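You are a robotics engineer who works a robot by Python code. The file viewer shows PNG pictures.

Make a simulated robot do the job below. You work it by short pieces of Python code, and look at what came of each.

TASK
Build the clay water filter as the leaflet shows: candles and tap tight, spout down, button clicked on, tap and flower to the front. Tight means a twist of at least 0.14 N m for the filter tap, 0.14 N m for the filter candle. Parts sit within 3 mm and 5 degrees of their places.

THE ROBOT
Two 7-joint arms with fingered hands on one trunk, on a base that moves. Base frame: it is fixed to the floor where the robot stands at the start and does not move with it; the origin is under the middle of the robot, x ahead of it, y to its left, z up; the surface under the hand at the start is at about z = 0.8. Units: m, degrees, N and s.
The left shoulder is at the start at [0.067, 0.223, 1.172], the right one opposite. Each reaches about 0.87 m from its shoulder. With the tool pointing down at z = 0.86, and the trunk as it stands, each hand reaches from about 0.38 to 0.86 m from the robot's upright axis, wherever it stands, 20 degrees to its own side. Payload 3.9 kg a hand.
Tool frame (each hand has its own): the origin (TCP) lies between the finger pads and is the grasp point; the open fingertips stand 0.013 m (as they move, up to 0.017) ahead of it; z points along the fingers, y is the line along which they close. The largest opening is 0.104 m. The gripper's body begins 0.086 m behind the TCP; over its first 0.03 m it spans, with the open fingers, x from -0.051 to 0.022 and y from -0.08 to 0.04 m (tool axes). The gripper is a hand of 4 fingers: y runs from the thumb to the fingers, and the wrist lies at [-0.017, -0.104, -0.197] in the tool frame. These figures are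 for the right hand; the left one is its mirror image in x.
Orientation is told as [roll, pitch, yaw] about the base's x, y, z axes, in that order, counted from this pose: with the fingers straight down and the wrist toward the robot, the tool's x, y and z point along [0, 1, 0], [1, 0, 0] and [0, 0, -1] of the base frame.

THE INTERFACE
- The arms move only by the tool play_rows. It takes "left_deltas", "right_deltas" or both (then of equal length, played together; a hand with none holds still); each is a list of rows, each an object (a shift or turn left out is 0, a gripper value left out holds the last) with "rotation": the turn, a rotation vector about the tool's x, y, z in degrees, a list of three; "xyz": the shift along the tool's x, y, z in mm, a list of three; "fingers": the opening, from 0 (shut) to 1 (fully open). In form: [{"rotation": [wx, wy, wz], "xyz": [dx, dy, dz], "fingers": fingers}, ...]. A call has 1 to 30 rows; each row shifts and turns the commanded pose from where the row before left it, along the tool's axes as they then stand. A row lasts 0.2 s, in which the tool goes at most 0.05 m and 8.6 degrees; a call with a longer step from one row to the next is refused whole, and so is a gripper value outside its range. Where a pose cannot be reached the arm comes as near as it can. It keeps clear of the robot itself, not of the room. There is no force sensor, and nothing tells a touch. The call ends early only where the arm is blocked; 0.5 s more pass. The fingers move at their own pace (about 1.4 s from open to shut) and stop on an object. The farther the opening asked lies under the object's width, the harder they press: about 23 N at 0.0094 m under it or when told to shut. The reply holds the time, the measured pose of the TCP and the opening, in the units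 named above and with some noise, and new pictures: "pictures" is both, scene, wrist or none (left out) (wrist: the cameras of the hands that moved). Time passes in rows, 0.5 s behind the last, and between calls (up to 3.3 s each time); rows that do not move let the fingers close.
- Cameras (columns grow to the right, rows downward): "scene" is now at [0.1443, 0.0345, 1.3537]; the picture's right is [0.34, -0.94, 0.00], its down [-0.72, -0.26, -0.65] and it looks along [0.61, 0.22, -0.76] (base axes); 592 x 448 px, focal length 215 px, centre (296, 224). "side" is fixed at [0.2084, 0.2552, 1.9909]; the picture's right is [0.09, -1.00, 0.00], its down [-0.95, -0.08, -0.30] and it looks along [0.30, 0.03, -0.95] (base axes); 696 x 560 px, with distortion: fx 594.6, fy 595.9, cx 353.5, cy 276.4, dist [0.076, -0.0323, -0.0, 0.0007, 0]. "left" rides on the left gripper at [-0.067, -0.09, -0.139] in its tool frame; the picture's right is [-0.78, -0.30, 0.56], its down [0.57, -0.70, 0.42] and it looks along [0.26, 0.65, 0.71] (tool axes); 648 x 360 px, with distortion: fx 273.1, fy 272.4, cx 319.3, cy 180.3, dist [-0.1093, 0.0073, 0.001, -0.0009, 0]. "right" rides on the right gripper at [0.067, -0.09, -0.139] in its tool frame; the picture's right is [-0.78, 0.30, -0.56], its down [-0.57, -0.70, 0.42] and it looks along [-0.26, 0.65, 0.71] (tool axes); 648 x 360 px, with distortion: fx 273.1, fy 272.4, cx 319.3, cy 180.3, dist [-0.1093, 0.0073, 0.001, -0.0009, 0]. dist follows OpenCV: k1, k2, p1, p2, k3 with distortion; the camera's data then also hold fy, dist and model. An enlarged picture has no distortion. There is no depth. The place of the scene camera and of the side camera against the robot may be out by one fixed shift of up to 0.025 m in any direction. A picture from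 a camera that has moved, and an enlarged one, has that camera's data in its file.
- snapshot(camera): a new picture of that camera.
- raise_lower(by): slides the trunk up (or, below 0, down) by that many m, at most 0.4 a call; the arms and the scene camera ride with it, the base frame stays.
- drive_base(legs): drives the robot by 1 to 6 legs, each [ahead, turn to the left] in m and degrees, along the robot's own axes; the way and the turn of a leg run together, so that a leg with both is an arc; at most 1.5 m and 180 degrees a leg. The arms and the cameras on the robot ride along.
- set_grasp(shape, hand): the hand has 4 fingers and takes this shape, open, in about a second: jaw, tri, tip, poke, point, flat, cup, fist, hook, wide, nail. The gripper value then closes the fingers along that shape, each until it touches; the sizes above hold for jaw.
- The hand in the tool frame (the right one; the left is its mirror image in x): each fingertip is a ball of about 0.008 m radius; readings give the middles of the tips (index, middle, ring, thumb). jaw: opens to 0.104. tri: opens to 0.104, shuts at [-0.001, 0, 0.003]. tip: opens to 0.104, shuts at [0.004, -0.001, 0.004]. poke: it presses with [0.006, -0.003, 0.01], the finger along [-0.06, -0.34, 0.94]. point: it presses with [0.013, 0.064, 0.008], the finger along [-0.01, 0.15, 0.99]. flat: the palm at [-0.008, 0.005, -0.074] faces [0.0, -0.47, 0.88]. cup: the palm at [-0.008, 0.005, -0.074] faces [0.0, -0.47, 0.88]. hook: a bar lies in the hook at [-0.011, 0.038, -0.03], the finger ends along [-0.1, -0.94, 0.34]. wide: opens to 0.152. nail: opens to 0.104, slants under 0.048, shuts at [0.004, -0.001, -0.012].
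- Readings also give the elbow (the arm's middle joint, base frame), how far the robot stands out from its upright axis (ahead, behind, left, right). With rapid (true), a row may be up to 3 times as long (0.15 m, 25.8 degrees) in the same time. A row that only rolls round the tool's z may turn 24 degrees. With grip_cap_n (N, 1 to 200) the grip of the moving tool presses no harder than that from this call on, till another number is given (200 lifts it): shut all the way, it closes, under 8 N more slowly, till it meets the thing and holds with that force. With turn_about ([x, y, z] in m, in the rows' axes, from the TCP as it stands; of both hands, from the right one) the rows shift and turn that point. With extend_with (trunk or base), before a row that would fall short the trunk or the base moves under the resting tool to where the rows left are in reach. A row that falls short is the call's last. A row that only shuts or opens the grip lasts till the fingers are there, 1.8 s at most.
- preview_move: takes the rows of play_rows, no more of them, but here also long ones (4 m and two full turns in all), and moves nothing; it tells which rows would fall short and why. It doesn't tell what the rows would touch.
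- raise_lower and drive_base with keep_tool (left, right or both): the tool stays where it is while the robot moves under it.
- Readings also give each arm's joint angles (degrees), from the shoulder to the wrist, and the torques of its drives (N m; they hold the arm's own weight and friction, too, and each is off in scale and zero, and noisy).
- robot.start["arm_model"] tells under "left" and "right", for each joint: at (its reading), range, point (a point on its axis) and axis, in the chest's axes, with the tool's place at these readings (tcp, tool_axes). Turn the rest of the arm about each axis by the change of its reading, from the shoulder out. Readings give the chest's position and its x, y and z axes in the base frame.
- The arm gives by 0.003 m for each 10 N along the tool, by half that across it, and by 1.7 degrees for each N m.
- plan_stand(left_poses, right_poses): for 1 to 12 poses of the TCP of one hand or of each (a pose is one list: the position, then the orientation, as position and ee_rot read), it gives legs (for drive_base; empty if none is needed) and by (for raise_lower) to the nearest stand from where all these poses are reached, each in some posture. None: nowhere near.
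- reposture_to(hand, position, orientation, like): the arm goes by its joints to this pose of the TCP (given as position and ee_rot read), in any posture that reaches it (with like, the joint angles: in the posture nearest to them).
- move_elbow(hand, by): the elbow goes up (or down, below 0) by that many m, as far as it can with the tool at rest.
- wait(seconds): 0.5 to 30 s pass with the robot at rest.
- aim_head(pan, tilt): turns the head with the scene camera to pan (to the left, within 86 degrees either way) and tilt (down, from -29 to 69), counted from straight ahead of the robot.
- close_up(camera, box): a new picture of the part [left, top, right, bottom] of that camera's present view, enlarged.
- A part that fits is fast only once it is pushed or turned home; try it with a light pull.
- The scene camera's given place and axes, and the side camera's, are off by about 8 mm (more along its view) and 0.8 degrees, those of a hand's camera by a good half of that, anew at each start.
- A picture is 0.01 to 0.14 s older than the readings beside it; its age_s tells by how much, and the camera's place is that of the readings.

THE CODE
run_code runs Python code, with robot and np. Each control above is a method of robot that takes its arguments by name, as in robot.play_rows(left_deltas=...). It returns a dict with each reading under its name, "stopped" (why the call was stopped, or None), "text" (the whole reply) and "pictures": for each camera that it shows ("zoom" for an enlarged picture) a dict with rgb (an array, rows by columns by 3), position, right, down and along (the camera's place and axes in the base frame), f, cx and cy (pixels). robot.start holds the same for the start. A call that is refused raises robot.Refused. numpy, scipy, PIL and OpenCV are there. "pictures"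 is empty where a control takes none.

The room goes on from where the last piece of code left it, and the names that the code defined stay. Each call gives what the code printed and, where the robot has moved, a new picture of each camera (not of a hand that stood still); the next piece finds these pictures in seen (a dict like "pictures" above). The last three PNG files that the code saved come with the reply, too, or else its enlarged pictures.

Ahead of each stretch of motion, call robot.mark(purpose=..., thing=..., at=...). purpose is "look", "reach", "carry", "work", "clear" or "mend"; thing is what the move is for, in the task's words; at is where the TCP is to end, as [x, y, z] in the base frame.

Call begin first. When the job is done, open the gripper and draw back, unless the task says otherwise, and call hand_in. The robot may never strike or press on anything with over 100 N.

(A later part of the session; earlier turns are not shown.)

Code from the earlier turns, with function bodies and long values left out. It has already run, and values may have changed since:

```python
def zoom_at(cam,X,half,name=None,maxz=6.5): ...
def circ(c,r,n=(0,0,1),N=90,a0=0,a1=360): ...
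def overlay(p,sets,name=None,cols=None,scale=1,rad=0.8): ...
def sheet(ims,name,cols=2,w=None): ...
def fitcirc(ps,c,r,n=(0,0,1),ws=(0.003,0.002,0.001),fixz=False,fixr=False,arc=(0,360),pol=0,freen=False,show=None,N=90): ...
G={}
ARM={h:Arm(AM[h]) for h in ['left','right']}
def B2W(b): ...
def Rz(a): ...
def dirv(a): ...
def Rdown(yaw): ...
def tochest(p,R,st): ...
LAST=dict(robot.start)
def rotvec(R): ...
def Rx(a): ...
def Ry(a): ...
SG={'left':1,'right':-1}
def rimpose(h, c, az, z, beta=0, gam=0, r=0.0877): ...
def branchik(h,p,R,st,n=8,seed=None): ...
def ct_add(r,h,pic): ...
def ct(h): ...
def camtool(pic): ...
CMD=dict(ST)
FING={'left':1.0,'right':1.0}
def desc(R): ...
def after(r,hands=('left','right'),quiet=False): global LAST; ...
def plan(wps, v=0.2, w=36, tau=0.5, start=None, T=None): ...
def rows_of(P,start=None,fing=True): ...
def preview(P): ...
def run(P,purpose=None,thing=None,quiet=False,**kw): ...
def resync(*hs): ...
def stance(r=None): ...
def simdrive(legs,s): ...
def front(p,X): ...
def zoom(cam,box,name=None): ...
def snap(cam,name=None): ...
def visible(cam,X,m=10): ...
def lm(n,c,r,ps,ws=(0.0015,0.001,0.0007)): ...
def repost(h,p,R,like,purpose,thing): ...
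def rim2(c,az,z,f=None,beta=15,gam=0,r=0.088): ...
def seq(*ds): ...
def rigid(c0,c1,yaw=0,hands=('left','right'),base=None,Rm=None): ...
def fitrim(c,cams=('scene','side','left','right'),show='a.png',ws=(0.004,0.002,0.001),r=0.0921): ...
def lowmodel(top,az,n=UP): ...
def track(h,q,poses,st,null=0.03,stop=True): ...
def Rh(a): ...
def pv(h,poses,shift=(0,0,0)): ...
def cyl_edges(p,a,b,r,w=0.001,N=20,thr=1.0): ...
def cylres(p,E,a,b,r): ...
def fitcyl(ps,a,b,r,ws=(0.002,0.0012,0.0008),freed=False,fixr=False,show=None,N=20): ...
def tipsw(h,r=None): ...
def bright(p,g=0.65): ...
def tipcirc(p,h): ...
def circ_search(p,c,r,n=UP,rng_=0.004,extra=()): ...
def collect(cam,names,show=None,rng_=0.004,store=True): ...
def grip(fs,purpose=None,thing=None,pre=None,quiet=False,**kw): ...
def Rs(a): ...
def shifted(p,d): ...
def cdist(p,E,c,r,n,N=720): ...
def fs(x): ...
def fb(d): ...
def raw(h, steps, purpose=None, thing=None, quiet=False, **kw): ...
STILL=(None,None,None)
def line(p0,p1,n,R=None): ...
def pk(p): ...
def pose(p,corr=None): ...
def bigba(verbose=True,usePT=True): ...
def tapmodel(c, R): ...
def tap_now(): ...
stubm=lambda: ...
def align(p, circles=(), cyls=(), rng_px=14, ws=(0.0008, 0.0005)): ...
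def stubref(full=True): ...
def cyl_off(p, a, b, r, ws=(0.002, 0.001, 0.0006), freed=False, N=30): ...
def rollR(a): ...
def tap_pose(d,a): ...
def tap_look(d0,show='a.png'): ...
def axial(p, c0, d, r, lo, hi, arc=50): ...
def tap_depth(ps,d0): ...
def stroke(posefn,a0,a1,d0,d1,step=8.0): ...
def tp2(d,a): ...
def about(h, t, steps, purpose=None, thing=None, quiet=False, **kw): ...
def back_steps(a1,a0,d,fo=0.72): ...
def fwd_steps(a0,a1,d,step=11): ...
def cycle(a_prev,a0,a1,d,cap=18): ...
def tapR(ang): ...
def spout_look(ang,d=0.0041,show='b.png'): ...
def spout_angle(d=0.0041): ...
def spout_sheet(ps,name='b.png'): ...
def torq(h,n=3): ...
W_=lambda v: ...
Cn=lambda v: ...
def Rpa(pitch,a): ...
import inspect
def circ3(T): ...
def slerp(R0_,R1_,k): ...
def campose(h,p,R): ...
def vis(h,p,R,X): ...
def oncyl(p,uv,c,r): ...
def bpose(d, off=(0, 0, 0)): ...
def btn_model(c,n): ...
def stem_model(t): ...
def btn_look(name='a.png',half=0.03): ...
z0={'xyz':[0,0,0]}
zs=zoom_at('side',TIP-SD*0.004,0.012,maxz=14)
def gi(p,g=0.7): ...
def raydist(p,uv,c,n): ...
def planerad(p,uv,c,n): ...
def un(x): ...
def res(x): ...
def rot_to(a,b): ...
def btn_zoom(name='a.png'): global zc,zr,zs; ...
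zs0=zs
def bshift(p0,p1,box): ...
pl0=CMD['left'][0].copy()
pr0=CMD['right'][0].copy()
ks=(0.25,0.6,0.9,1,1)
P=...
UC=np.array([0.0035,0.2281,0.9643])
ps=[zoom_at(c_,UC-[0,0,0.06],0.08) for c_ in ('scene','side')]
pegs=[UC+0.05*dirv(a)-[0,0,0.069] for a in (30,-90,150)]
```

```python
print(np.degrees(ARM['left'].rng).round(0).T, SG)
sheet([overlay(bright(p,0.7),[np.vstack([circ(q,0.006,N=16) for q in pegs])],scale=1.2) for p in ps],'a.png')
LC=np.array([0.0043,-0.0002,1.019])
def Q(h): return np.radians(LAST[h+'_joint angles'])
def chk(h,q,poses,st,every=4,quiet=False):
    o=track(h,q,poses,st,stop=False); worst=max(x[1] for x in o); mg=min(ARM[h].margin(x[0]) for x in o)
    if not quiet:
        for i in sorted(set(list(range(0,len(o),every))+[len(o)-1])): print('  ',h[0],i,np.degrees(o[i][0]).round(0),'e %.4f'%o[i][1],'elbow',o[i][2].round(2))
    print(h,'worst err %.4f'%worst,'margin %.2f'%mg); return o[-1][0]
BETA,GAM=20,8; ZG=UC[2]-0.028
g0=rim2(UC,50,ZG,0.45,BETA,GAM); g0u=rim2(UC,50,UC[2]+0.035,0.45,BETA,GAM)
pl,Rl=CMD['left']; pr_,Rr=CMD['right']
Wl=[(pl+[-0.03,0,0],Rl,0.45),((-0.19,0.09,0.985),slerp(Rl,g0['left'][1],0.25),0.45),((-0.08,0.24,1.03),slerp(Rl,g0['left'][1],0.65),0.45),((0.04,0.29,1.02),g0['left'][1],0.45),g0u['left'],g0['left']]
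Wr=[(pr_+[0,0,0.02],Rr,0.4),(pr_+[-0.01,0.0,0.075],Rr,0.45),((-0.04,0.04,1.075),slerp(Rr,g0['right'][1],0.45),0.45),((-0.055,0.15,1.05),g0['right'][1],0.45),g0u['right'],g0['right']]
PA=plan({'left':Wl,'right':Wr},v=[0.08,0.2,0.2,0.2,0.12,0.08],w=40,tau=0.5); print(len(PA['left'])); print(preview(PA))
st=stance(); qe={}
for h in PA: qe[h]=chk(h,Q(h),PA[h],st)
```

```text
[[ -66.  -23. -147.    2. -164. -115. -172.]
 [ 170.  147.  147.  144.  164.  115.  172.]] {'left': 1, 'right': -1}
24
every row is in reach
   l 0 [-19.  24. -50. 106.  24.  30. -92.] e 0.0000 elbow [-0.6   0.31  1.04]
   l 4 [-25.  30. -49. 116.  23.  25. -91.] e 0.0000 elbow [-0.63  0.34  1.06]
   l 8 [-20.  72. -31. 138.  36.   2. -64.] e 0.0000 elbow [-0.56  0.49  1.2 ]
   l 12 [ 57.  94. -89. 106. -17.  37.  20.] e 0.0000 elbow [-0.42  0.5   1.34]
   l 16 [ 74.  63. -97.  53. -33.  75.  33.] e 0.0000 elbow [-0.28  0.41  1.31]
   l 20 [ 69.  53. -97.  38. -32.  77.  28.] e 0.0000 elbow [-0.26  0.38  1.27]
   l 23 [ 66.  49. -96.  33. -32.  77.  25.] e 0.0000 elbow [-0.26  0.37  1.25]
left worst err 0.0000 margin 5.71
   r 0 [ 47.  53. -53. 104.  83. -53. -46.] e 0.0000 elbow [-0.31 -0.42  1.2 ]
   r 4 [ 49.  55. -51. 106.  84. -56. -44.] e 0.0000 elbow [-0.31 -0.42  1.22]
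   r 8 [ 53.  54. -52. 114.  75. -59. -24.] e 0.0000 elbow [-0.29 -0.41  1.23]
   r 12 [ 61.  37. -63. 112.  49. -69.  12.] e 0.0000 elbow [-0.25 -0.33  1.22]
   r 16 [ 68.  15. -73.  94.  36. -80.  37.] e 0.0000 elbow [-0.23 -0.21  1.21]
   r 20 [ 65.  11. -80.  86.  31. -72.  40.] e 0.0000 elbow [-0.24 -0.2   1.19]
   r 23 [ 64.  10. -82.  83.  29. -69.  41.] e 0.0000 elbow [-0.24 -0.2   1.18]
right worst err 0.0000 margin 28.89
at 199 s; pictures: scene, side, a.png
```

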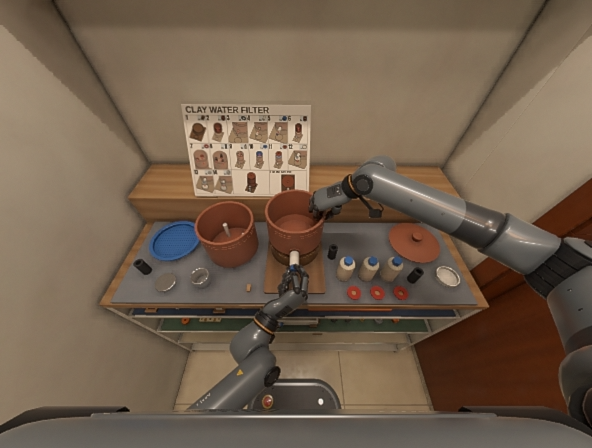

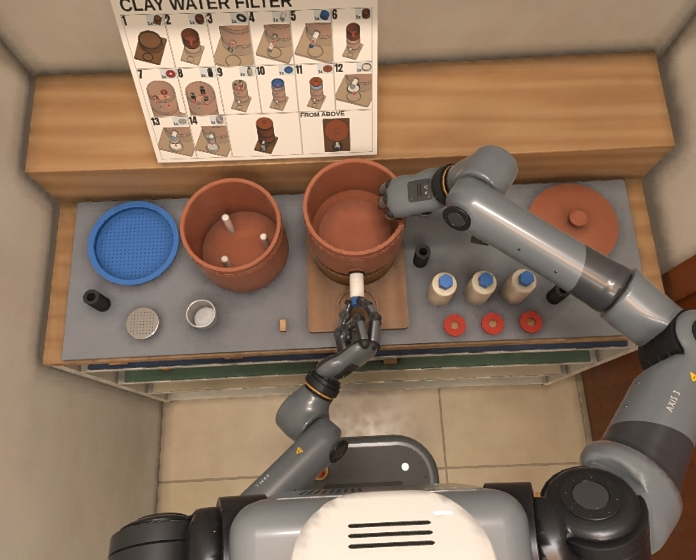

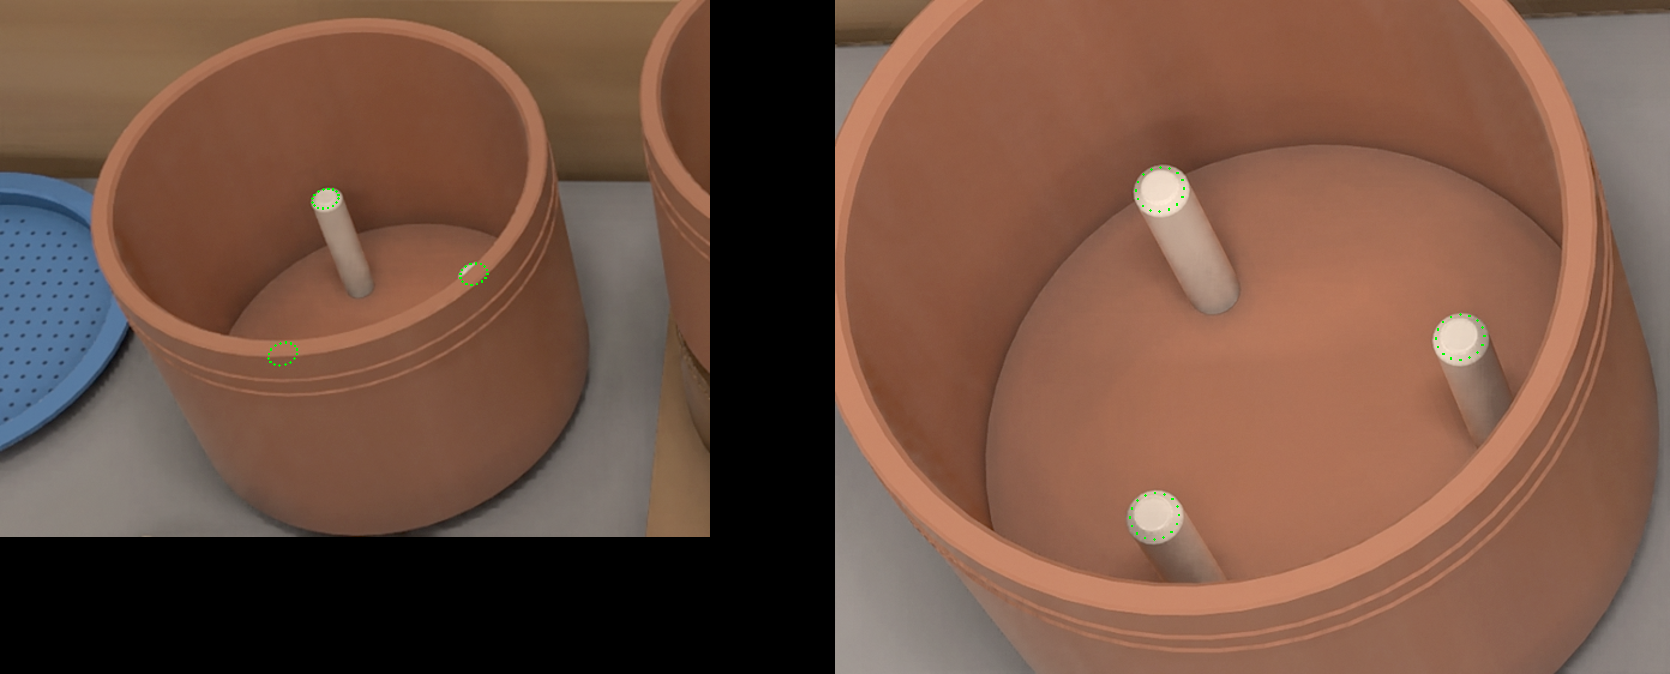

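```python
def carry_poses(h,az0,z0,dz_trunk,beta,gam,n=12,zrim=1.19):
    L=[]
    for k in np.linspace(0,1,n):
        c=UC+(LC-UC)*k; L.append(rimpose(h,c,az0+90*k+(180 if h=='right' else 0),zrim-0.028,beta,gam))
    return L
for tr in (0.13,0.22,0.30):
    st2=(st[0],st[1],st[2],tr); print('trunk',tr)
    for h in ('left','right'):
        pre=[rimpose(h,UC,50+(180 if h=='right' else 0),z,BETA,GAM) for z in np.linspace(ZG+tr-0.13,1.162,5)]
        chk(h,qe[h],pre+carry_poses(h,50,0,0,BETA,GAM),st2,every=4)
```

```text
trunk 0.13
   l 0 [ 66.  49. -96.  33. -32.  77.  25.] e 0.0000 elbow [-0.26  0.37  1.25]
   l 4 [ 85.  64. -92.  47. -37.  90.  41.] e 0.0000 elbow [-0.28  0.4   1.36]
   l 8 [ 86.  79. -91.  78. -42.  65.  74.] e 0.0000 elbow [-0.33  0.45  1.38]
   l 12 [ 98.  83. -98. 103. -69.  45. 136.] e 0.0000 elbow [-0.35  0.45  1.42]
   l 16 [  92.   61.  -74.  108. -106.   73.  170.] e 0.1578 elbow [-0.27  0.38  1.4 ]
left worst err 0.1578 margin 1.72
   r 0 [ 64.  10. -82.  83.  29. -69.  41.] e 0.0000 elbow [-0.24 -0.2   1.18]
   r 4 [ 81.  15. -63.  95.  48. -90.  34.] e 0.0000 elbow [-0.21 -0.2   1.28]
   r 8 [ 74.  33. -58. 105.  61. -76.   4.] e 0.0000 elbow [-0.22 -0.29  1.27]
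   r 12 [ 71.  42. -50.  95.  90. -73. -50.] e 0.0000 elbow [-0.23 -0.34  1.28]
   r 16 [  78.   35.  -47.   64.  106.  -93. -100.] e 0.0000 elbow [-0.22 -0.3   1.3 ]
right worst err 0.0000 margin 21.73
trunk 0.22
   l 0 [ 66.  49. -96.  33. -32.  77.  25.] e 0.0000 elbow [-0.26  0.37  1.34]
   l 4 [ 77.  61. -93.  47. -36.  83.  36.] e 0.0000 elbow [-0.27  0.4   1.41]
   l 8 [ 77.  76. -91.  78. -42.  57.  68.] e 0.0000 elbow [-0.32  0.45  1.44]
   l 12 [  93.   78. -104.  103.  -74.   33.  137.] e 0.0000 elbow [-0.33  0.44  1.48]
   l 16 [  33.   24.  -21.  114. -157.  100.  170.] e 0.0214 elbow [-0.32  0.31  1.19]
left worst err 0.0971 margin 1.72
   r 0 [ 64.  10. -82.  83.  29. -69.  41.] e 0.0000 elbow [-0.24 -0.2   1.27]
   r 4 [ 73.  14. -71.  94.  40. -82.  37.] e 0.0000 elbow [-0.22 -0.2   1.32]
   r 8 [ 69.  33. -68. 104.  53. -66.   6.] e 0.0000 elbow [-0.23 -0.3   1.33]
   r 12 [ 68.  44. -61.  95.  89. -61. -53.] e 0.0000 elbow [-0.24 -0.35  1.35]
   r 16 [  73.   35.  -55.   64.  108.  -84. -105.] e 0.0000 elbow [-0.22 -0.3   1.36]
right worst err 0.0000 margin 30.97
trunk 0.3
   l 0 [ 66.  49. -96.  33. -32.  77.  25.] e 0.0000 elbow [-0.26  0.37  1.42]
   l 4 [ 70.  56. -94.  41. -35.  79.  31.] e 0.0000 elbow [-0.27  0.39  1.45]
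   l 8 [ 69.  70. -92.  74. -41.  51.  62.] e 0.0000 elbow [-0.31  0.44  1.48]
   l 12 [  90.   72. -113.   99.  -74.   21.  136.] e 0.0000 elbow [-0.31  0.43  1.55]
   l 16 [  24.   22.  -24.  111. -162.   89.  170.] e 0.0108 elbow [-0.37  0.31  1.24]
left worst err 0.0658 margin 1.72
   r 0 [ 64.  10. -82.  83.  29. -69.  41.] e 0.0000 elbow [-0.24 -0.2   1.35]
   r 4 [ 68.  12. -78.  88.  33. -75.  39.] e 0.0000 elbow [-0.23 -0.2   1.37]
   r 8 [ 66.  32. -77. 100.  46. -57.   9.] e 0.0000 elbow [-0.23 -0.3   1.39]
   r 12 [ 69.  42. -73.  91.  90. -49. -56.] e 0.0000 elbow [-0.24 -0.34  1.43]
   r 16 [  71.   32.  -63.   58.  110.  -77. -112.] e 0.0000 elbow [-0.22 -0.29  1.42]
right worst err 0.0000 margin 32.80
at 199 s; pictures: none, as the robot has not moved
```

```python
def Rrim(h,yaw,beta=BETA,gam=GAM): return Rdown(yaw)@Ry(SG[h]*beta)@Rx(gam)
R1=Rdown(-35)@Rx(-0)@Ry(20)
print(desc(R1),np.linalg.norm(rotvec(Rl.T@R1)))
Wl=[(pl+[-0.03,0,0],Rl,0.45),((-0.19,0.07,0.97),slerp(Rl,R1,0.4),0.45),((-0.16,0.19,1.01),R1,0.45),((-0.05,0.27,1.02),Rrim('left',-85,20,4),0.45),((0.045,0.292,1.015),g0['left'][1],0.45),g0u['left'],g0['left']]
Wr=[(pr_+[0,0,0.02],Rr,0.4),(pr_+[-0.005,0.0,0.06],Rr,0.45),((-0.02,-0.05,1.075),slerp(Rr,g0['right'][1],0.15),0.45),((-0.045,0.06,1.075),slerp(Rr,g0['right'][1],0.55),0.45),((-0.055,0.152,1.045),g0['right'][1],0.45),g0u['right'],g0['right']]
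PA=plan({'left':Wl,'right':Wr},v=[0.08,0.2,0.2,0.2,0.2,0.12,0.08],w=41,tau=0.5); print(len(PA['left'])); print(preview(PA))
for h in PA: qe[h]=chk(h,Q(h),PA[h],st,every=3)
for tr in (0.22,0.30):
    st2=(st[0],st[1],st[2],tr); print('trunk',tr)
    for h in ('left',):
        pre=[rimpose(h,UC,50+(180 if h=='right' else 0),z,BETA,GAM) for z in np.linspace(ZG+tr-0.13,1.162,5)]
        chk(h,qe[h],pre+carry_poses(h,50,0,0,BETA,GAM),st2,every=4)
```

```text
z [ 0.196  0.28  -0.94 ] y [ 0.819 -0.574  0.   ] 79.84539401463404
33
every row is in reach
   l 0 [-19.  24. -50. 106.  24.  30. -92.] e 0.0000 elbow [-0.6   0.31  1.04]
   l 3 [-23.  24. -51. 109.  23.  30. -94.] e 0.0000 elbow [-0.62  0.31  1.05]
   l 6 [-43.  14. -41. 129.  26.   4. -96.] e 0.0000 elbow [-0.71  0.25  1.08]
   l 9 [-56. -15. -39. 141.   6. -32. -86.] e 0.0000 elbow [-0.72  0.1   1.12]
   l 12 [-33. -20. -29. 142. -15. -68. -55.] e 0.0001 elbow [-0.63  0.1   1.06]
   l 15 [ -6. -11.  -5. 137.   4. -95. -56.] e 0.0000 elbow [-0.51  0.16  1.02]
   l 18 [  10.    4.   10.  123.   34. -105.  -70.] e 0.0000 elbow [-0.44  0.24  1.02]
   l 21 [  22.   19.   11.  103.   55. -108.  -87.] e 0.0000 elbow [-0.37  0.31  1.06]
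   l 24 [  37.   30.    2.   78.   67. -110. -110.] e 0.0000 elbow [-0.31  0.34  1.13]
   l 27 [  45.   33.   -7.   61.   71. -106. -122.] e 0.0000 elbow [-0.28  0.34  1.16]
   l 30 [  45.   33.  -12.   55.   72. -100. -126.] e 0.0000 elbow [-0.28  0.34  1.16]
   l 32 [  46.   33.  -14.   53.   74.  -98. -128.] e 0.0000 elbow [-0.28  0.34  1.16]
left worst err 0.0027 margin 1.72
   r 0 [ 47.  53. -53. 104.  83. -53. -46.] e 0.0000 elbow [-0.31 -0.42  1.2 ]
   r 3 [ 48.  54. -52. 105.  84. -55. -45.] e 0.0000 elbow [-0.31 -0.42  1.21]
   r 6 [ 49.  56. -50. 108.  85. -57. -43.] e 0.0000 elbow [-0.31 -0.42  1.22]
   r 9 [ 51.  56. -50. 110.  83. -58. -37.] e 0.0000 elbow [-0.3  -0.42  1.23]
   r 12 [ 53.  55. -51. 113.  78. -59. -28.] e 0.0000 elbow [-0.3  -0.42  1.23]
   r 15 [ 56.  51. -55. 115.  67. -61. -13.] e 0.0000 elbow [-0.28 -0.4   1.23]
   r 18 [ 60.  42. -61. 114.  53. -66.   6.] e 0.0000 elbow [-0.26 -0.35  1.22]
   r 21 [ 64.  31. -66. 108.  43. -73.  21.] e 0.0000 elbow [-0.23 -0.3   1.21]
   r 24 [ 68.  18. -71.  98.  37. -80.  34.] e 0.0000 elbow [-0.23 -0.23  1.21]
   r 27 [ 67.  12. -77.  89.  33. -76.  39.] e 0.0000 elbow [-0.23 -0.2   1.2 ]
   r 30 [ 65.  10. -81.  84.  30. -71.  40.] e 0.0000 elbow [-0.24 -0.2   1.18]
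   r 32 [ 64.  10. -82.  83.  29. -69.  41.] e 0.0000 elbow [-0.24 -0.2   1.18]
right worst err 0.0000 margin 28.51
trunk 0.22
   l 0 [  46.   34.  -15.   53.   74.  -97. -128.] e 0.0000 elbow [-0.28  0.34  1.25]
   l 4 [  50.   42.  -13.   66.   83. -108. -114.] e 0.0000 elbow [-0.28  0.37  1.29]
   l 8 [ 35.  46. -12.  95.  81. -92. -79.] e 0.0000 elbow [-0.33  0.4   1.25]
   l 12 [ 27.  44. -22. 120.  54. -83. -29.] e 0.0000 elbow [-0.36  0.4   1.22]
   l 16 [ 36.  30. -44. 122.  23. -98.  18.] e 0.0000 elbow [-0.32  0.33  1.2 ]
left worst err 0.0000 margin 7.40
trunk 0.3
   l 0 [  46.   34.  -15.   53.   74.  -97. -128.] e 0.0000 elbow [-0.28  0.34  1.33]
   l 4 [  46.   38.  -15.   61.   79. -101. -121.] e 0.0000 elbow [-0.28  0.36  1.35]
   l 8 [ 30.  41. -14.  91.  75. -87. -86.] e 0.0000 elbow [-0.35  0.39  1.3 ]
   l 12 [ 19.  36. -23. 115.  44. -77. -37.] e 0.0000 elbow [-0.4   0.37  1.26]
   l 16 [ 22.  20. -42. 115.   6. -90.   8.] e 0.0000 elbow [-0.38  0.29  1.22]
left worst err 0.0000 margin 13.80
at 199 s; pictures: scene, side
```

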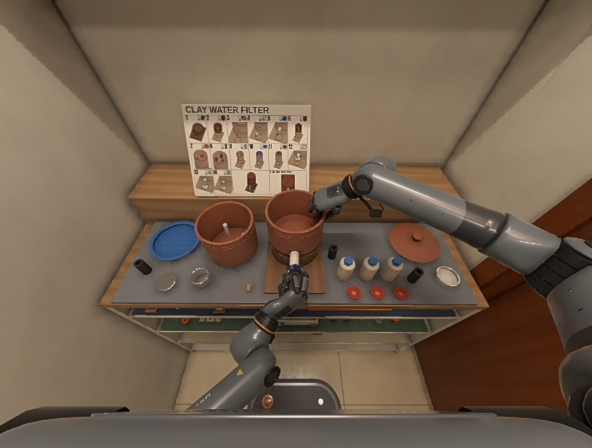

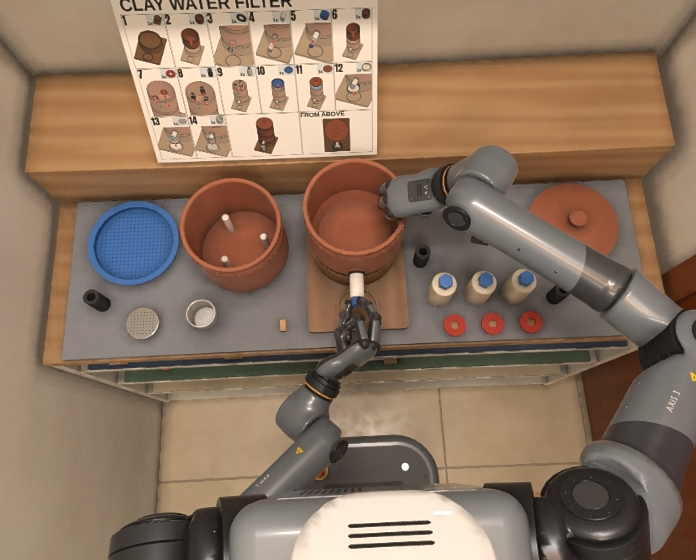

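```python
def fkb(h,q,st):
    p,R,J,P_=ARM[h].jac(q); Rs_=Rz(st[2]); o=np.array([st[0],st[1],1.1718+st[3]]); return Rs_@p+o,Rs_@R,np.array(P_)@Rs_.T+o
qa=track('left',Q('left'),[(pl+[-0.03,0,0],Rl)],st)[-1][0]
for qb in (np.radians([45,33,-7,61,71,-106,-122]),np.radians([55,45,-35,61,95,-95,-130])):
    qb=track('left',qb,[(g0u['left'][0]+[0,0,0.02],g0u['left'][1])],st,null=0.0)[-1][0]; print(np.degrees(qb).round())
    for k in np.linspace(0,1,9):
        p,R,P_=fkb('left',qa+(qb-qa)*k,st); print('  %.2f'%k,p.round(3),desc(R),'elbow',P_[3].round(2))
```

```text
[  47.   34.   -6.   63.   72. -108. -120.]
  0.00 [-0.184  0.001  0.927] z [ 0.999 -0.041 -0.02 ] y [-0.029 -0.906  0.423] elbow [-0.62  0.32  1.05]
  0.12 [-0.12   0.032  0.86 ] z [ 0.984 -0.056 -0.17 ] y [-0.029 -0.987  0.156] elbow [-0.57  0.33  1.04]
  0.25 [-0.058  0.083  0.815] z [ 0.947 -0.014 -0.32 ] y [-0.042 -0.996 -0.081] elbow [-0.52  0.34  1.03]
  0.38 [-0.005  0.143  0.796] z [ 0.886  0.056 -0.46 ] y [-0.075 -0.962 -0.261] elbow [-0.48  0.34  1.04]
  0.50 [0.037 0.2   0.802] z [ 0.8    0.119 -0.588] y [-0.133 -0.92  -0.368] elbow [-0.43  0.35  1.05]
  0.62 [0.063 0.245 0.832] z [ 0.695  0.147 -0.704] y [-0.217 -0.89  -0.4  ] elbow [-0.38  0.35  1.07]
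  0.75 [0.075 0.275 0.88 ] z [ 0.579  0.118 -0.807] y [-0.325 -0.874 -0.361] elbow [-0.34  0.35  1.1 ]
  0.88 [0.073 0.29  0.944] z [ 0.463  0.028 -0.886] y [-0.454 -0.851 -0.264] elbow [-0.31  0.35  1.13]
  1.00 [0.06  0.296 1.019] z [ 0.349 -0.111 -0.931] y [-0.6   -0.789 -0.131] elbow [-0.28  0.34  1.17]
[  52.   49.  -32.   64.   97.  -94. -118.]
  0.00 [-0.184  0.001  0.927] z [ 0.999 -0.041 -0.02 ] y [-0.029 -0.906  0.423] elbow [-0.62  0.32  1.05]
  0.12 [-0.138  0.02   0.851] z [ 0.975 -0.096 -0.202] y [-0.056 -0.979  0.197] elbow [-0.57  0.33  1.04]
  0.25 [-0.092  0.059  0.794] z [ 0.922 -0.091 -0.376] y [-0.103 -0.995 -0.014] elbow [-0.52  0.35  1.04]
  0.38 [-0.046  0.112  0.765] z [ 0.847 -0.045 -0.529] y [-0.165 -0.97  -0.181] elbow [-0.47  0.36  1.05]
  0.50 [-0.006  0.168  0.765] z [ 0.754  0.011 -0.657] y [-0.236 -0.928 -0.287] elbow [-0.42  0.37  1.07]
  0.62 [0.027 0.218 0.795] z [ 0.648  0.05  -0.76 ] y [-0.315 -0.891 -0.327] elbow [-0.38  0.38  1.1 ]
  0.75 [0.05  0.256 0.85 ] z [ 0.539  0.048 -0.841] y [-0.401 -0.864 -0.306] elbow [-0.34  0.39  1.14]
  0.88 [0.062 0.281 0.927] z [ 0.437 -0.007 -0.899] y [-0.495 -0.837 -0.234] elbow [-0.31  0.39  1.18]
  1.00 [0.06  0.296 1.019] z [ 0.349 -0.111 -0.931] y [-0.6   -0.789 -0.131] elbow [-0.29  0.39  1.22]
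at 199 s; pictures: none, as the robot has not moved
```

```python
def cont(h,dz=-0.17): return [(q[0]+[0,0,dz],q[1]) for q in carry_poses(h,50,0,0,BETA,GAM,n=7)]
pb=pl+[-0.03,0,0]
cands={}
cands['A']=[(pb,Rl),((-0.19,0.09,0.985),slerp(Rl,g0['left'][1],0.25)),((-0.08,0.24,1.03),slerp(Rl,g0['left'][1],0.65)),((0.04,0.29,1.02),g0['left'][1])]
cands['B']=[(pb,Rl),((-0.19,0.07,0.97),slerp(Rl,R1,0.4)),((-0.16,0.19,1.01),R1),((-0.05,0.27,1.02),Rrim('left',-85,20,4)),((0.045,0.292,1.015),g0['left'][1])]
for nm,yw in (('C',-60),('D',-75),('E',-90)):
    R2=Rrim('left',yw,25,0)
    cands[nm]=[(pb,Rl),((-0.175,0.10,0.935),slerp(Rl,R2,0.55)),((-0.13,0.20,0.995),R2),((-0.04,0.27,1.015),slerp(R2,g0['left'][1],0.5)),((0.045,0.292,1.01),g0['left'][1])]
for nm,W in cands.items():
    W=W+[g0u['left'][:2],g0['left'][:2]]
    print(nm,pv('left',W+cont('left')))
    Pp=plan({'left':W},v=0.2,w=41); chk('left',Q('left'),Pp['left'],st,every=4,quiet=nm in 'AB')
```

```text
A every row is in reach
left worst err 0.0000 margin 5.56
B every row is in reach
left worst err 0.0026 margin 1.72
C every row is in reach
   l 0 [-20.  24. -51. 107.  24.  30. -93.] e 0.0000 elbow [-0.61  0.31  1.04]
   l 4 [-39.  17. -36. 129.  26.  -5. -91.] e 0.0000 elbow [-0.69  0.27  1.07]
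   l 8 [-26.   2. -18. 141.  15. -65. -65.] e 0.0000 elbow [-0.62  0.22  1.03]
   l 12 [  5.  18.   5. 124.  48. -95. -71.] e 0.0000 elbow [-0.46  0.31  1.03]
   l 16 [  29.   34.    0.   89.   72. -103. -100.] e 0.0000 elbow [-0.35  0.37  1.11]
   l 20 [  46.   34.  -15.   55.   75.  -98. -127.] e 0.0000 elbow [-0.28  0.34  1.16]
   l 21 [  46.   34.  -16.   53.   75.  -97. -127.] e 0.0000 elbow [-0.28  0.34  1.16]
left worst err 0.0000 margin 3.42
D every row is in reach
   l 0 [-20.  24. -51. 107.  24.  30. -93.] e 0.0000 elbow [-0.61  0.31  1.04]
   l 4 [-35.  24. -36. 130.  26.  -6. -87.] e 0.0000 elbow [-0.68  0.31  1.07]
   l 8 [-20.  27. -14. 141.  36. -62. -60.] e 0.0000 elbow [-0.59  0.34  1.05]
   l 12 [ 11.  43.  -2. 114.  76. -85. -78.] e 0.0000 elbow [-0.44  0.41  1.1 ]
   l 16 [  43.   43.  -19.   68.   86.  -98. -116.] e 0.0000 elbow [-0.3   0.38  1.18]
   l 19 [  47.   39.  -25.   54.   84.  -93. -127.] e 0.0000 elbow [-0.28  0.36  1.18]
left worst err 0.0000 margin 3.18
E every row is in reach
   l 0 [-20.  24. -51. 107.  24.  30. -93.] e 0.0000 elbow [-0.61  0.31  1.04]
   l 4 [-31.  33. -38. 130.  27.  -4. -83.] e 0.0000 elbow [-0.65  0.35  1.08]
   l 8 [-15.  55. -17. 140.  55. -45. -60.] e 0.0000 elbow [-0.56  0.45  1.13]
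   l 12 [ 18.  63. -16. 109.  96. -73. -87.] e 0.0000 elbow [-0.42  0.47  1.18]
   l 16 [  49.   46.  -33.   59.   95.  -91. -123.] e 0.0000 elbow [-0.29  0.38  1.2 ]
   l 18 [  50.   43.  -35.   54.   94.  -89. -126.] e 0.0000 elbow [-0.28  0.37  1.19]
left worst err 0.0000 margin 4.26
at 199 s; pictures: scene, side
```

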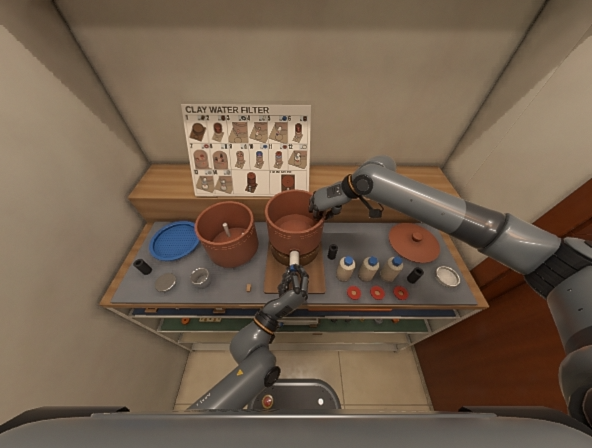

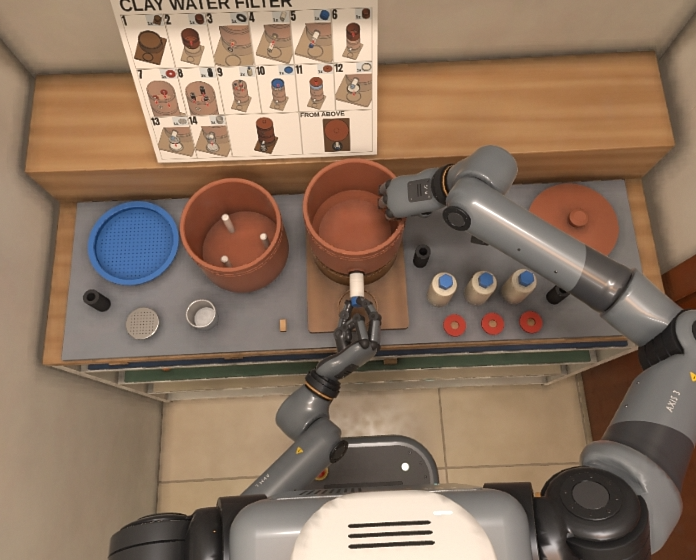

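```python
pl,Rl=CMD['left']; pr_,Rr=CMD['right']
pl1=pl+[0.0015,0.0015,0]; pr1=pr_+[0.001,0,-0.0005]
robot.mark(purpose='clear',thing='button',at=[float(x) for x in B2W(pl1+[-0.04,0,0])])
P0={'left':[(pl1,Rl,0.0),(pl1,Rl,0.22),(pl1,Rl,0.3)],'right':[(pr1,Rr,0.0),(pr1,Rr,0.2),(pr1,Rr,0.3)]}
R2=Rrim('left',-75,25,0)
Wl=[(pl1+[-0.04,0,0],Rl,0.4),((-0.188,0.10,0.935),slerp(Rl,R2,0.55),0.45),((-0.135,0.20,1.0),R2,0.45),((-0.04,0.27,1.02),slerp(R2,g0['left'][1],0.5),0.45),((0.05,0.293,1.015),g0['left'][1],0.45),g0u['left'],g0['left']]
Wr=[(pr1+[0,0,0.03],Rr,0.4),(pr1+[-0.005,0.0,0.075],Rr,0.45),((-0.02,-0.04,1.075),slerp(Rr,g0['right'][1],0.2),0.45),((-0.045,0.07,1.075),slerp(Rr,g0['right'][1],0.6),0.45),((-0.055,0.155,1.045),g0['right'][1],0.45),g0u['right'],g0['right']]
sv=dict(FING); FING['left']=FING['right']=0.3
PA=plan({'left':Wl,'right':Wr},v=[0.08,0.2,0.2,0.2,0.18,0.12,0.08],w=41,tau=0.5,start={'left':(pl1,Rl),'right':(pr1,Rr)}); FING.update(sv)
print(len(PA['left']))
PP={h:P0[h]+PA[h] for h in PA}; print(preview(PP))
n1=7
if len(PP['left'])<=30: r=run(PP,'reach','upper pot')
else: r=run(PP,'reach','upper pot')
f=fitrim(UC,show='a.png')
```

```text
26
every row is in reach
t 206.3 stopped None chest z 1.3017
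   left joints allow a turn about the tool's z of [70.0, -140.0]
   right joints allow a turn about the tool's z of [60.0, -80.0]
  left [0.0611 0.2962 0.9363] z [ 0.352 -0.111 -0.929] y [-0.598 -0.791 -0.132] open 0.0458 | err mm [1.  0.6 0. ] deg [-0.05 -0.19  0.12]
     q [44.7, 35.3, -17.1, 55.6, 77.0, -96.1, -126.3] elbow [-0.285  0.353  1.162] tau [17.37, 7.83, 3.93, 6.18, 0.1, -0.1, 0.21]
  right [-0.0517  0.1623  0.9378] z [ 0.163 -0.323 -0.932] y [ 0.675  0.725 -0.133] open 0.0463 | err mm [1.3 1.6 1.5] deg [ 0.14  0.32 -0.25]
     q [61.0, 9.6, -79.5, 83.1, 27.2, -70.6, 38.5] elbow [-0.249 -0.197  1.166] tau [16.6, -0.73, 7.84, 4.67, -1.48, 0.15, 0.14]
rim c [0.0034 0.2281 0.9647] r 0.0921 med 0.26 [96, 119, 66, 76] [ 0.0087 -0.0062  0.9999]
at 206 s; pictures: scene, right, left, side, a.png
```

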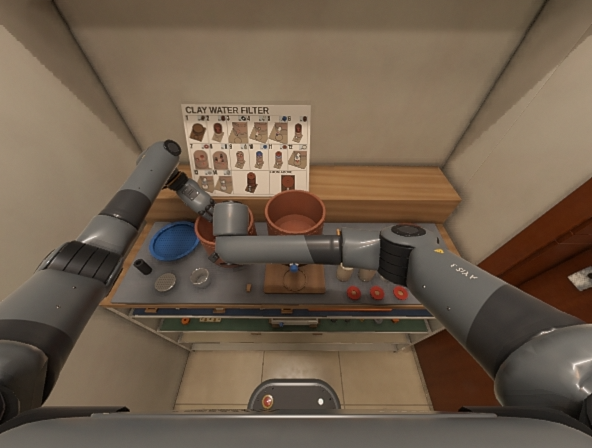

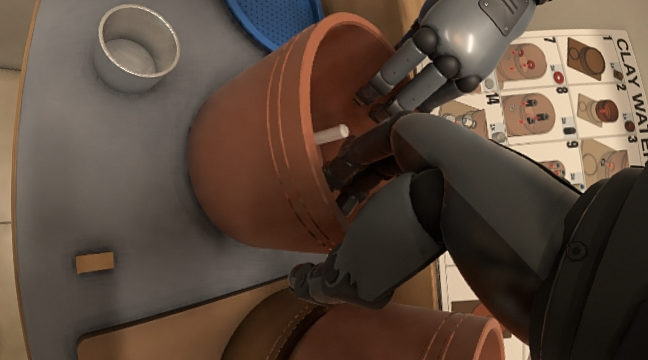

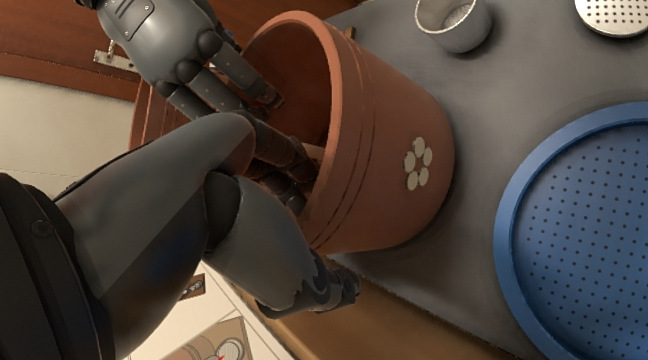

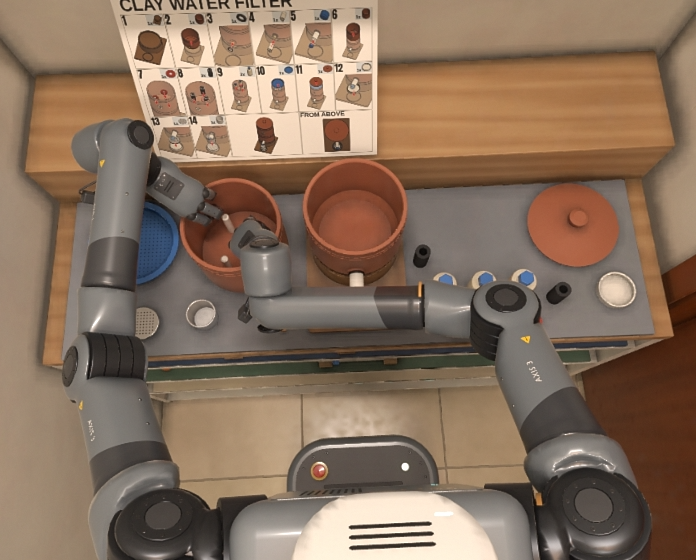

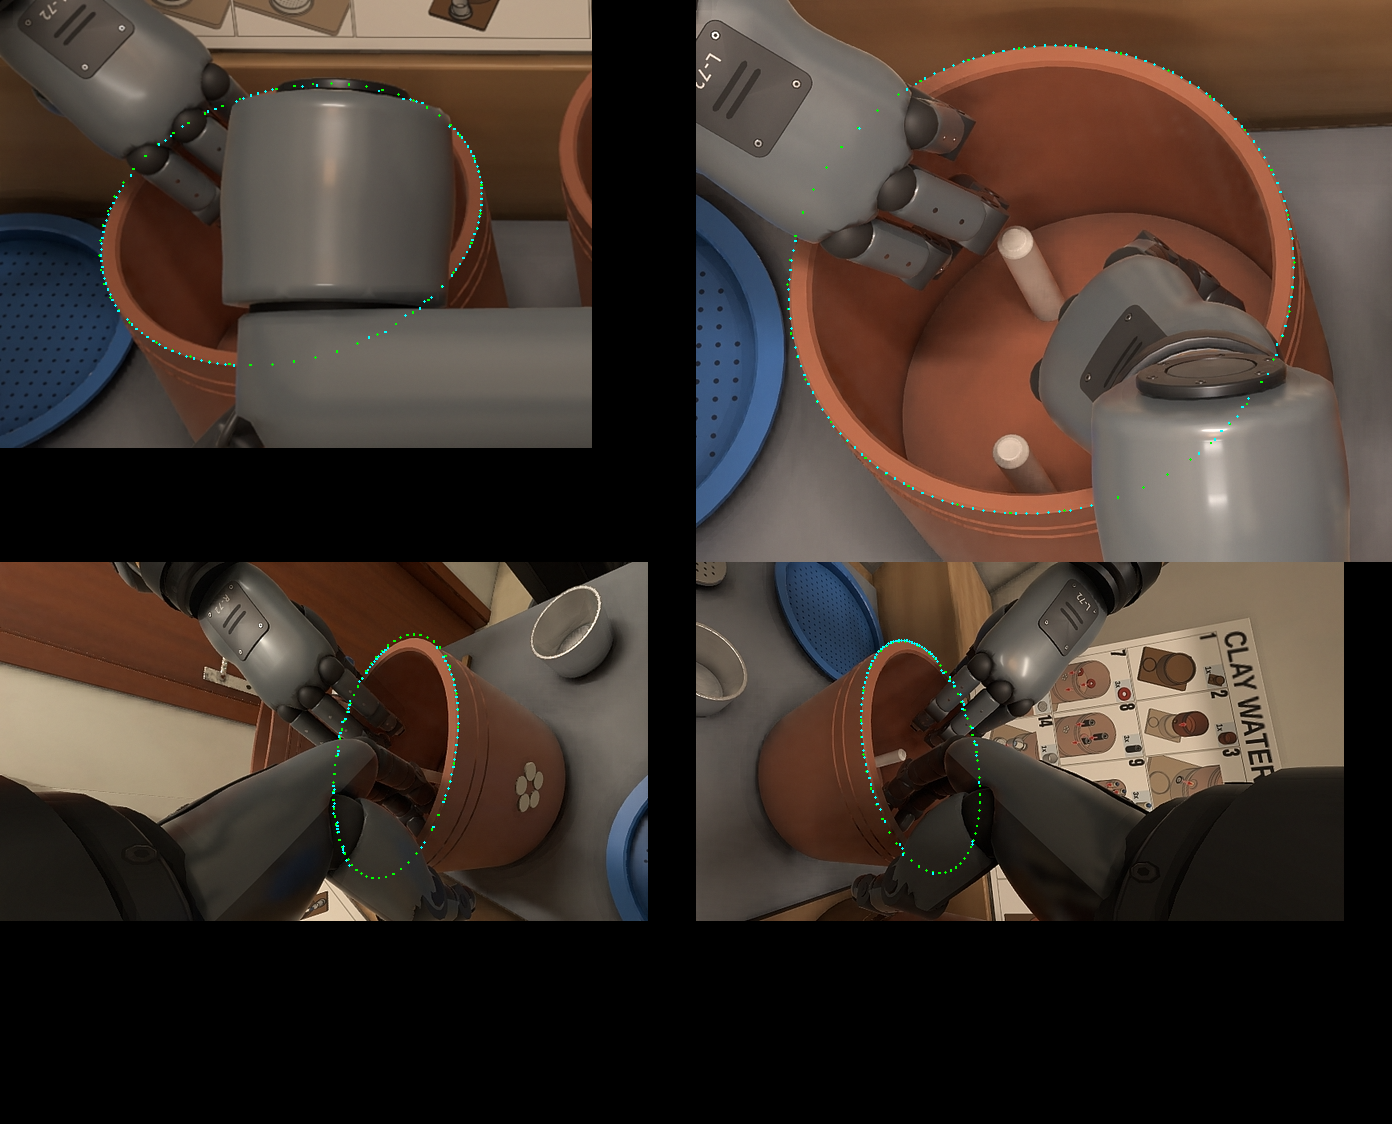

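```python
f=fitrim(LC,cams=('scene','side'),show=None); 
print('stand',fitcirc([zoom_at(c_,[-0.03,0,0.887],0.09) for c_ in ('scene','side')],G['stand_o']['c'],G['stand_o']['r'],fixr=True,fixz=True,ws=(0.001,0.0007),arc=(120,240))['c'],G['stand_o']['c'],G['stand_o']['r'])
robot.mark(purpose='reach',thing='upper pot',at=[float(x) for x in B2W(CMD['left'][0])])
rows=[{'fingers':0.0}]+[z0]*3
r=robot.play_rows(left_deltas=rows,right_deltas=rows,grip_cap_n=200); FING['left']=FING['right']=0.0; after(r)
for h in ('left','right'): print(np.round(np.array(r[h+'_fingertips'])*1000,1).tolist())
BASE={h:CMD[h] for h in CMD}
if r['left_opening']<0.012 and r['right_opening']<0.012:
    P={h:[(CMD[h][0]+[0,0,dz],CMD[h][1],0.0) for dz in (0.002,0.006,0.012,0.018,0.022)] for h in ('left','right')}
    r=run(P,'carry','upper pot')
    f=fitrim(UC+[0,0,0.02],show='a.png')
```

```text
rim c [ 0.0047 -0.0007  1.0189] r 0.0921 med 0.12 [150, 150] [ 0.0041 -0.0004  1.    ]
stand [0.004  0.0002 0.887 ] [0.0032 0.0001 0.887 ] 0.08865618239679467
t 209.5 stopped None chest z 1.3028
   left joints allow a turn about the tool's z of [70.0, -140.0]
   right joints allow a turn about the tool's z of [60.0, -80.0]
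  left [0.0595 0.2959 0.9372] z [ 0.346 -0.113 -0.931] y [-0.599 -0.79  -0.127] open 0.0020 | err mm [-0.6  0.4  0.9] deg [-0.12  0.18  0.08]
     q [44.9, 35.1, -17.2, 55.1, 77.1, -96.3, -126.4] elbow [-0.285  0.349  1.165] tau [18.85, 8.32, 4.41, 6.2, -0.1, 0.52, 0.02]
  right [-0.0531  0.1615  0.9377] z [ 0.166 -0.32  -0.933] y [ 0.674  0.727 -0.129] open 0.0042 | err mm [-0.   0.8  1.4] deg [ 0.29  0.2  -0.12]
     q [61.0, 9.8, -79.6, 83.3, 27.1, -70.4, 38.5] elbow [-0.247 -0.195  1.165] tau [17.54, -0.88, 8.19, 4.5, -1.69, 0.18, 0.12]
[[-7.8, 9.6, 4.0], [11.6, 10.3, 3.3], [30.0, -4.4, -64.1], [0.9, -7.7, 2.5]]
[[7.2, 8.4, 2.9], [-10.8, 8.4, 3.5], [-31.5, 14.8, 0.3], [0.5, -7.8, 1.7]]
t 211.7 stopped None chest z 1.3016
   left joints allow a turn about the tool's z of [80.0, -140.0]
   right joints allow a turn about the tool's z of [70.0, -80.0]
  left [0.0592 0.2964 0.9585] z [ 0.347 -0.114 -0.931] y [-0.599 -0.79  -0.127] open 0.0013 | err mm [-0.9  0.9  0.2] deg [-0.18  0.13  0.08]
     q [44.4, 36.5, -15.9, 59.7, 77.9, -98.7, -123.2] elbow [-0.286  0.361  1.163] tau [21.18, 9.77, 6.24, 7.7, 0.28, 0.03, 0.12]
  right [-0.0528  0.1611  0.9588] z [ 0.163 -0.322 -0.932] y [ 0.673  0.728 -0.133] open 0.0041 | err mm [0.3 0.4 0.5] deg [ 0.15  0.39 -0.05]
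     q [63.0, 11.2, -78.3, 86.6, 29.2, -73.0, 38.4] elbow [-0.244 -0.2    1.175] tau [20.43, -0.1, 10.87, 5.67, -2.47, -0.14, 0.06]
rim c [0.0042 0.2284 0.9859] r 0.0921 med 0.21 [86, 118, 96, 88] [0.0057 0.0101 0.9999]
at 212 s; pictures: scene, right, left, side, a.png
```

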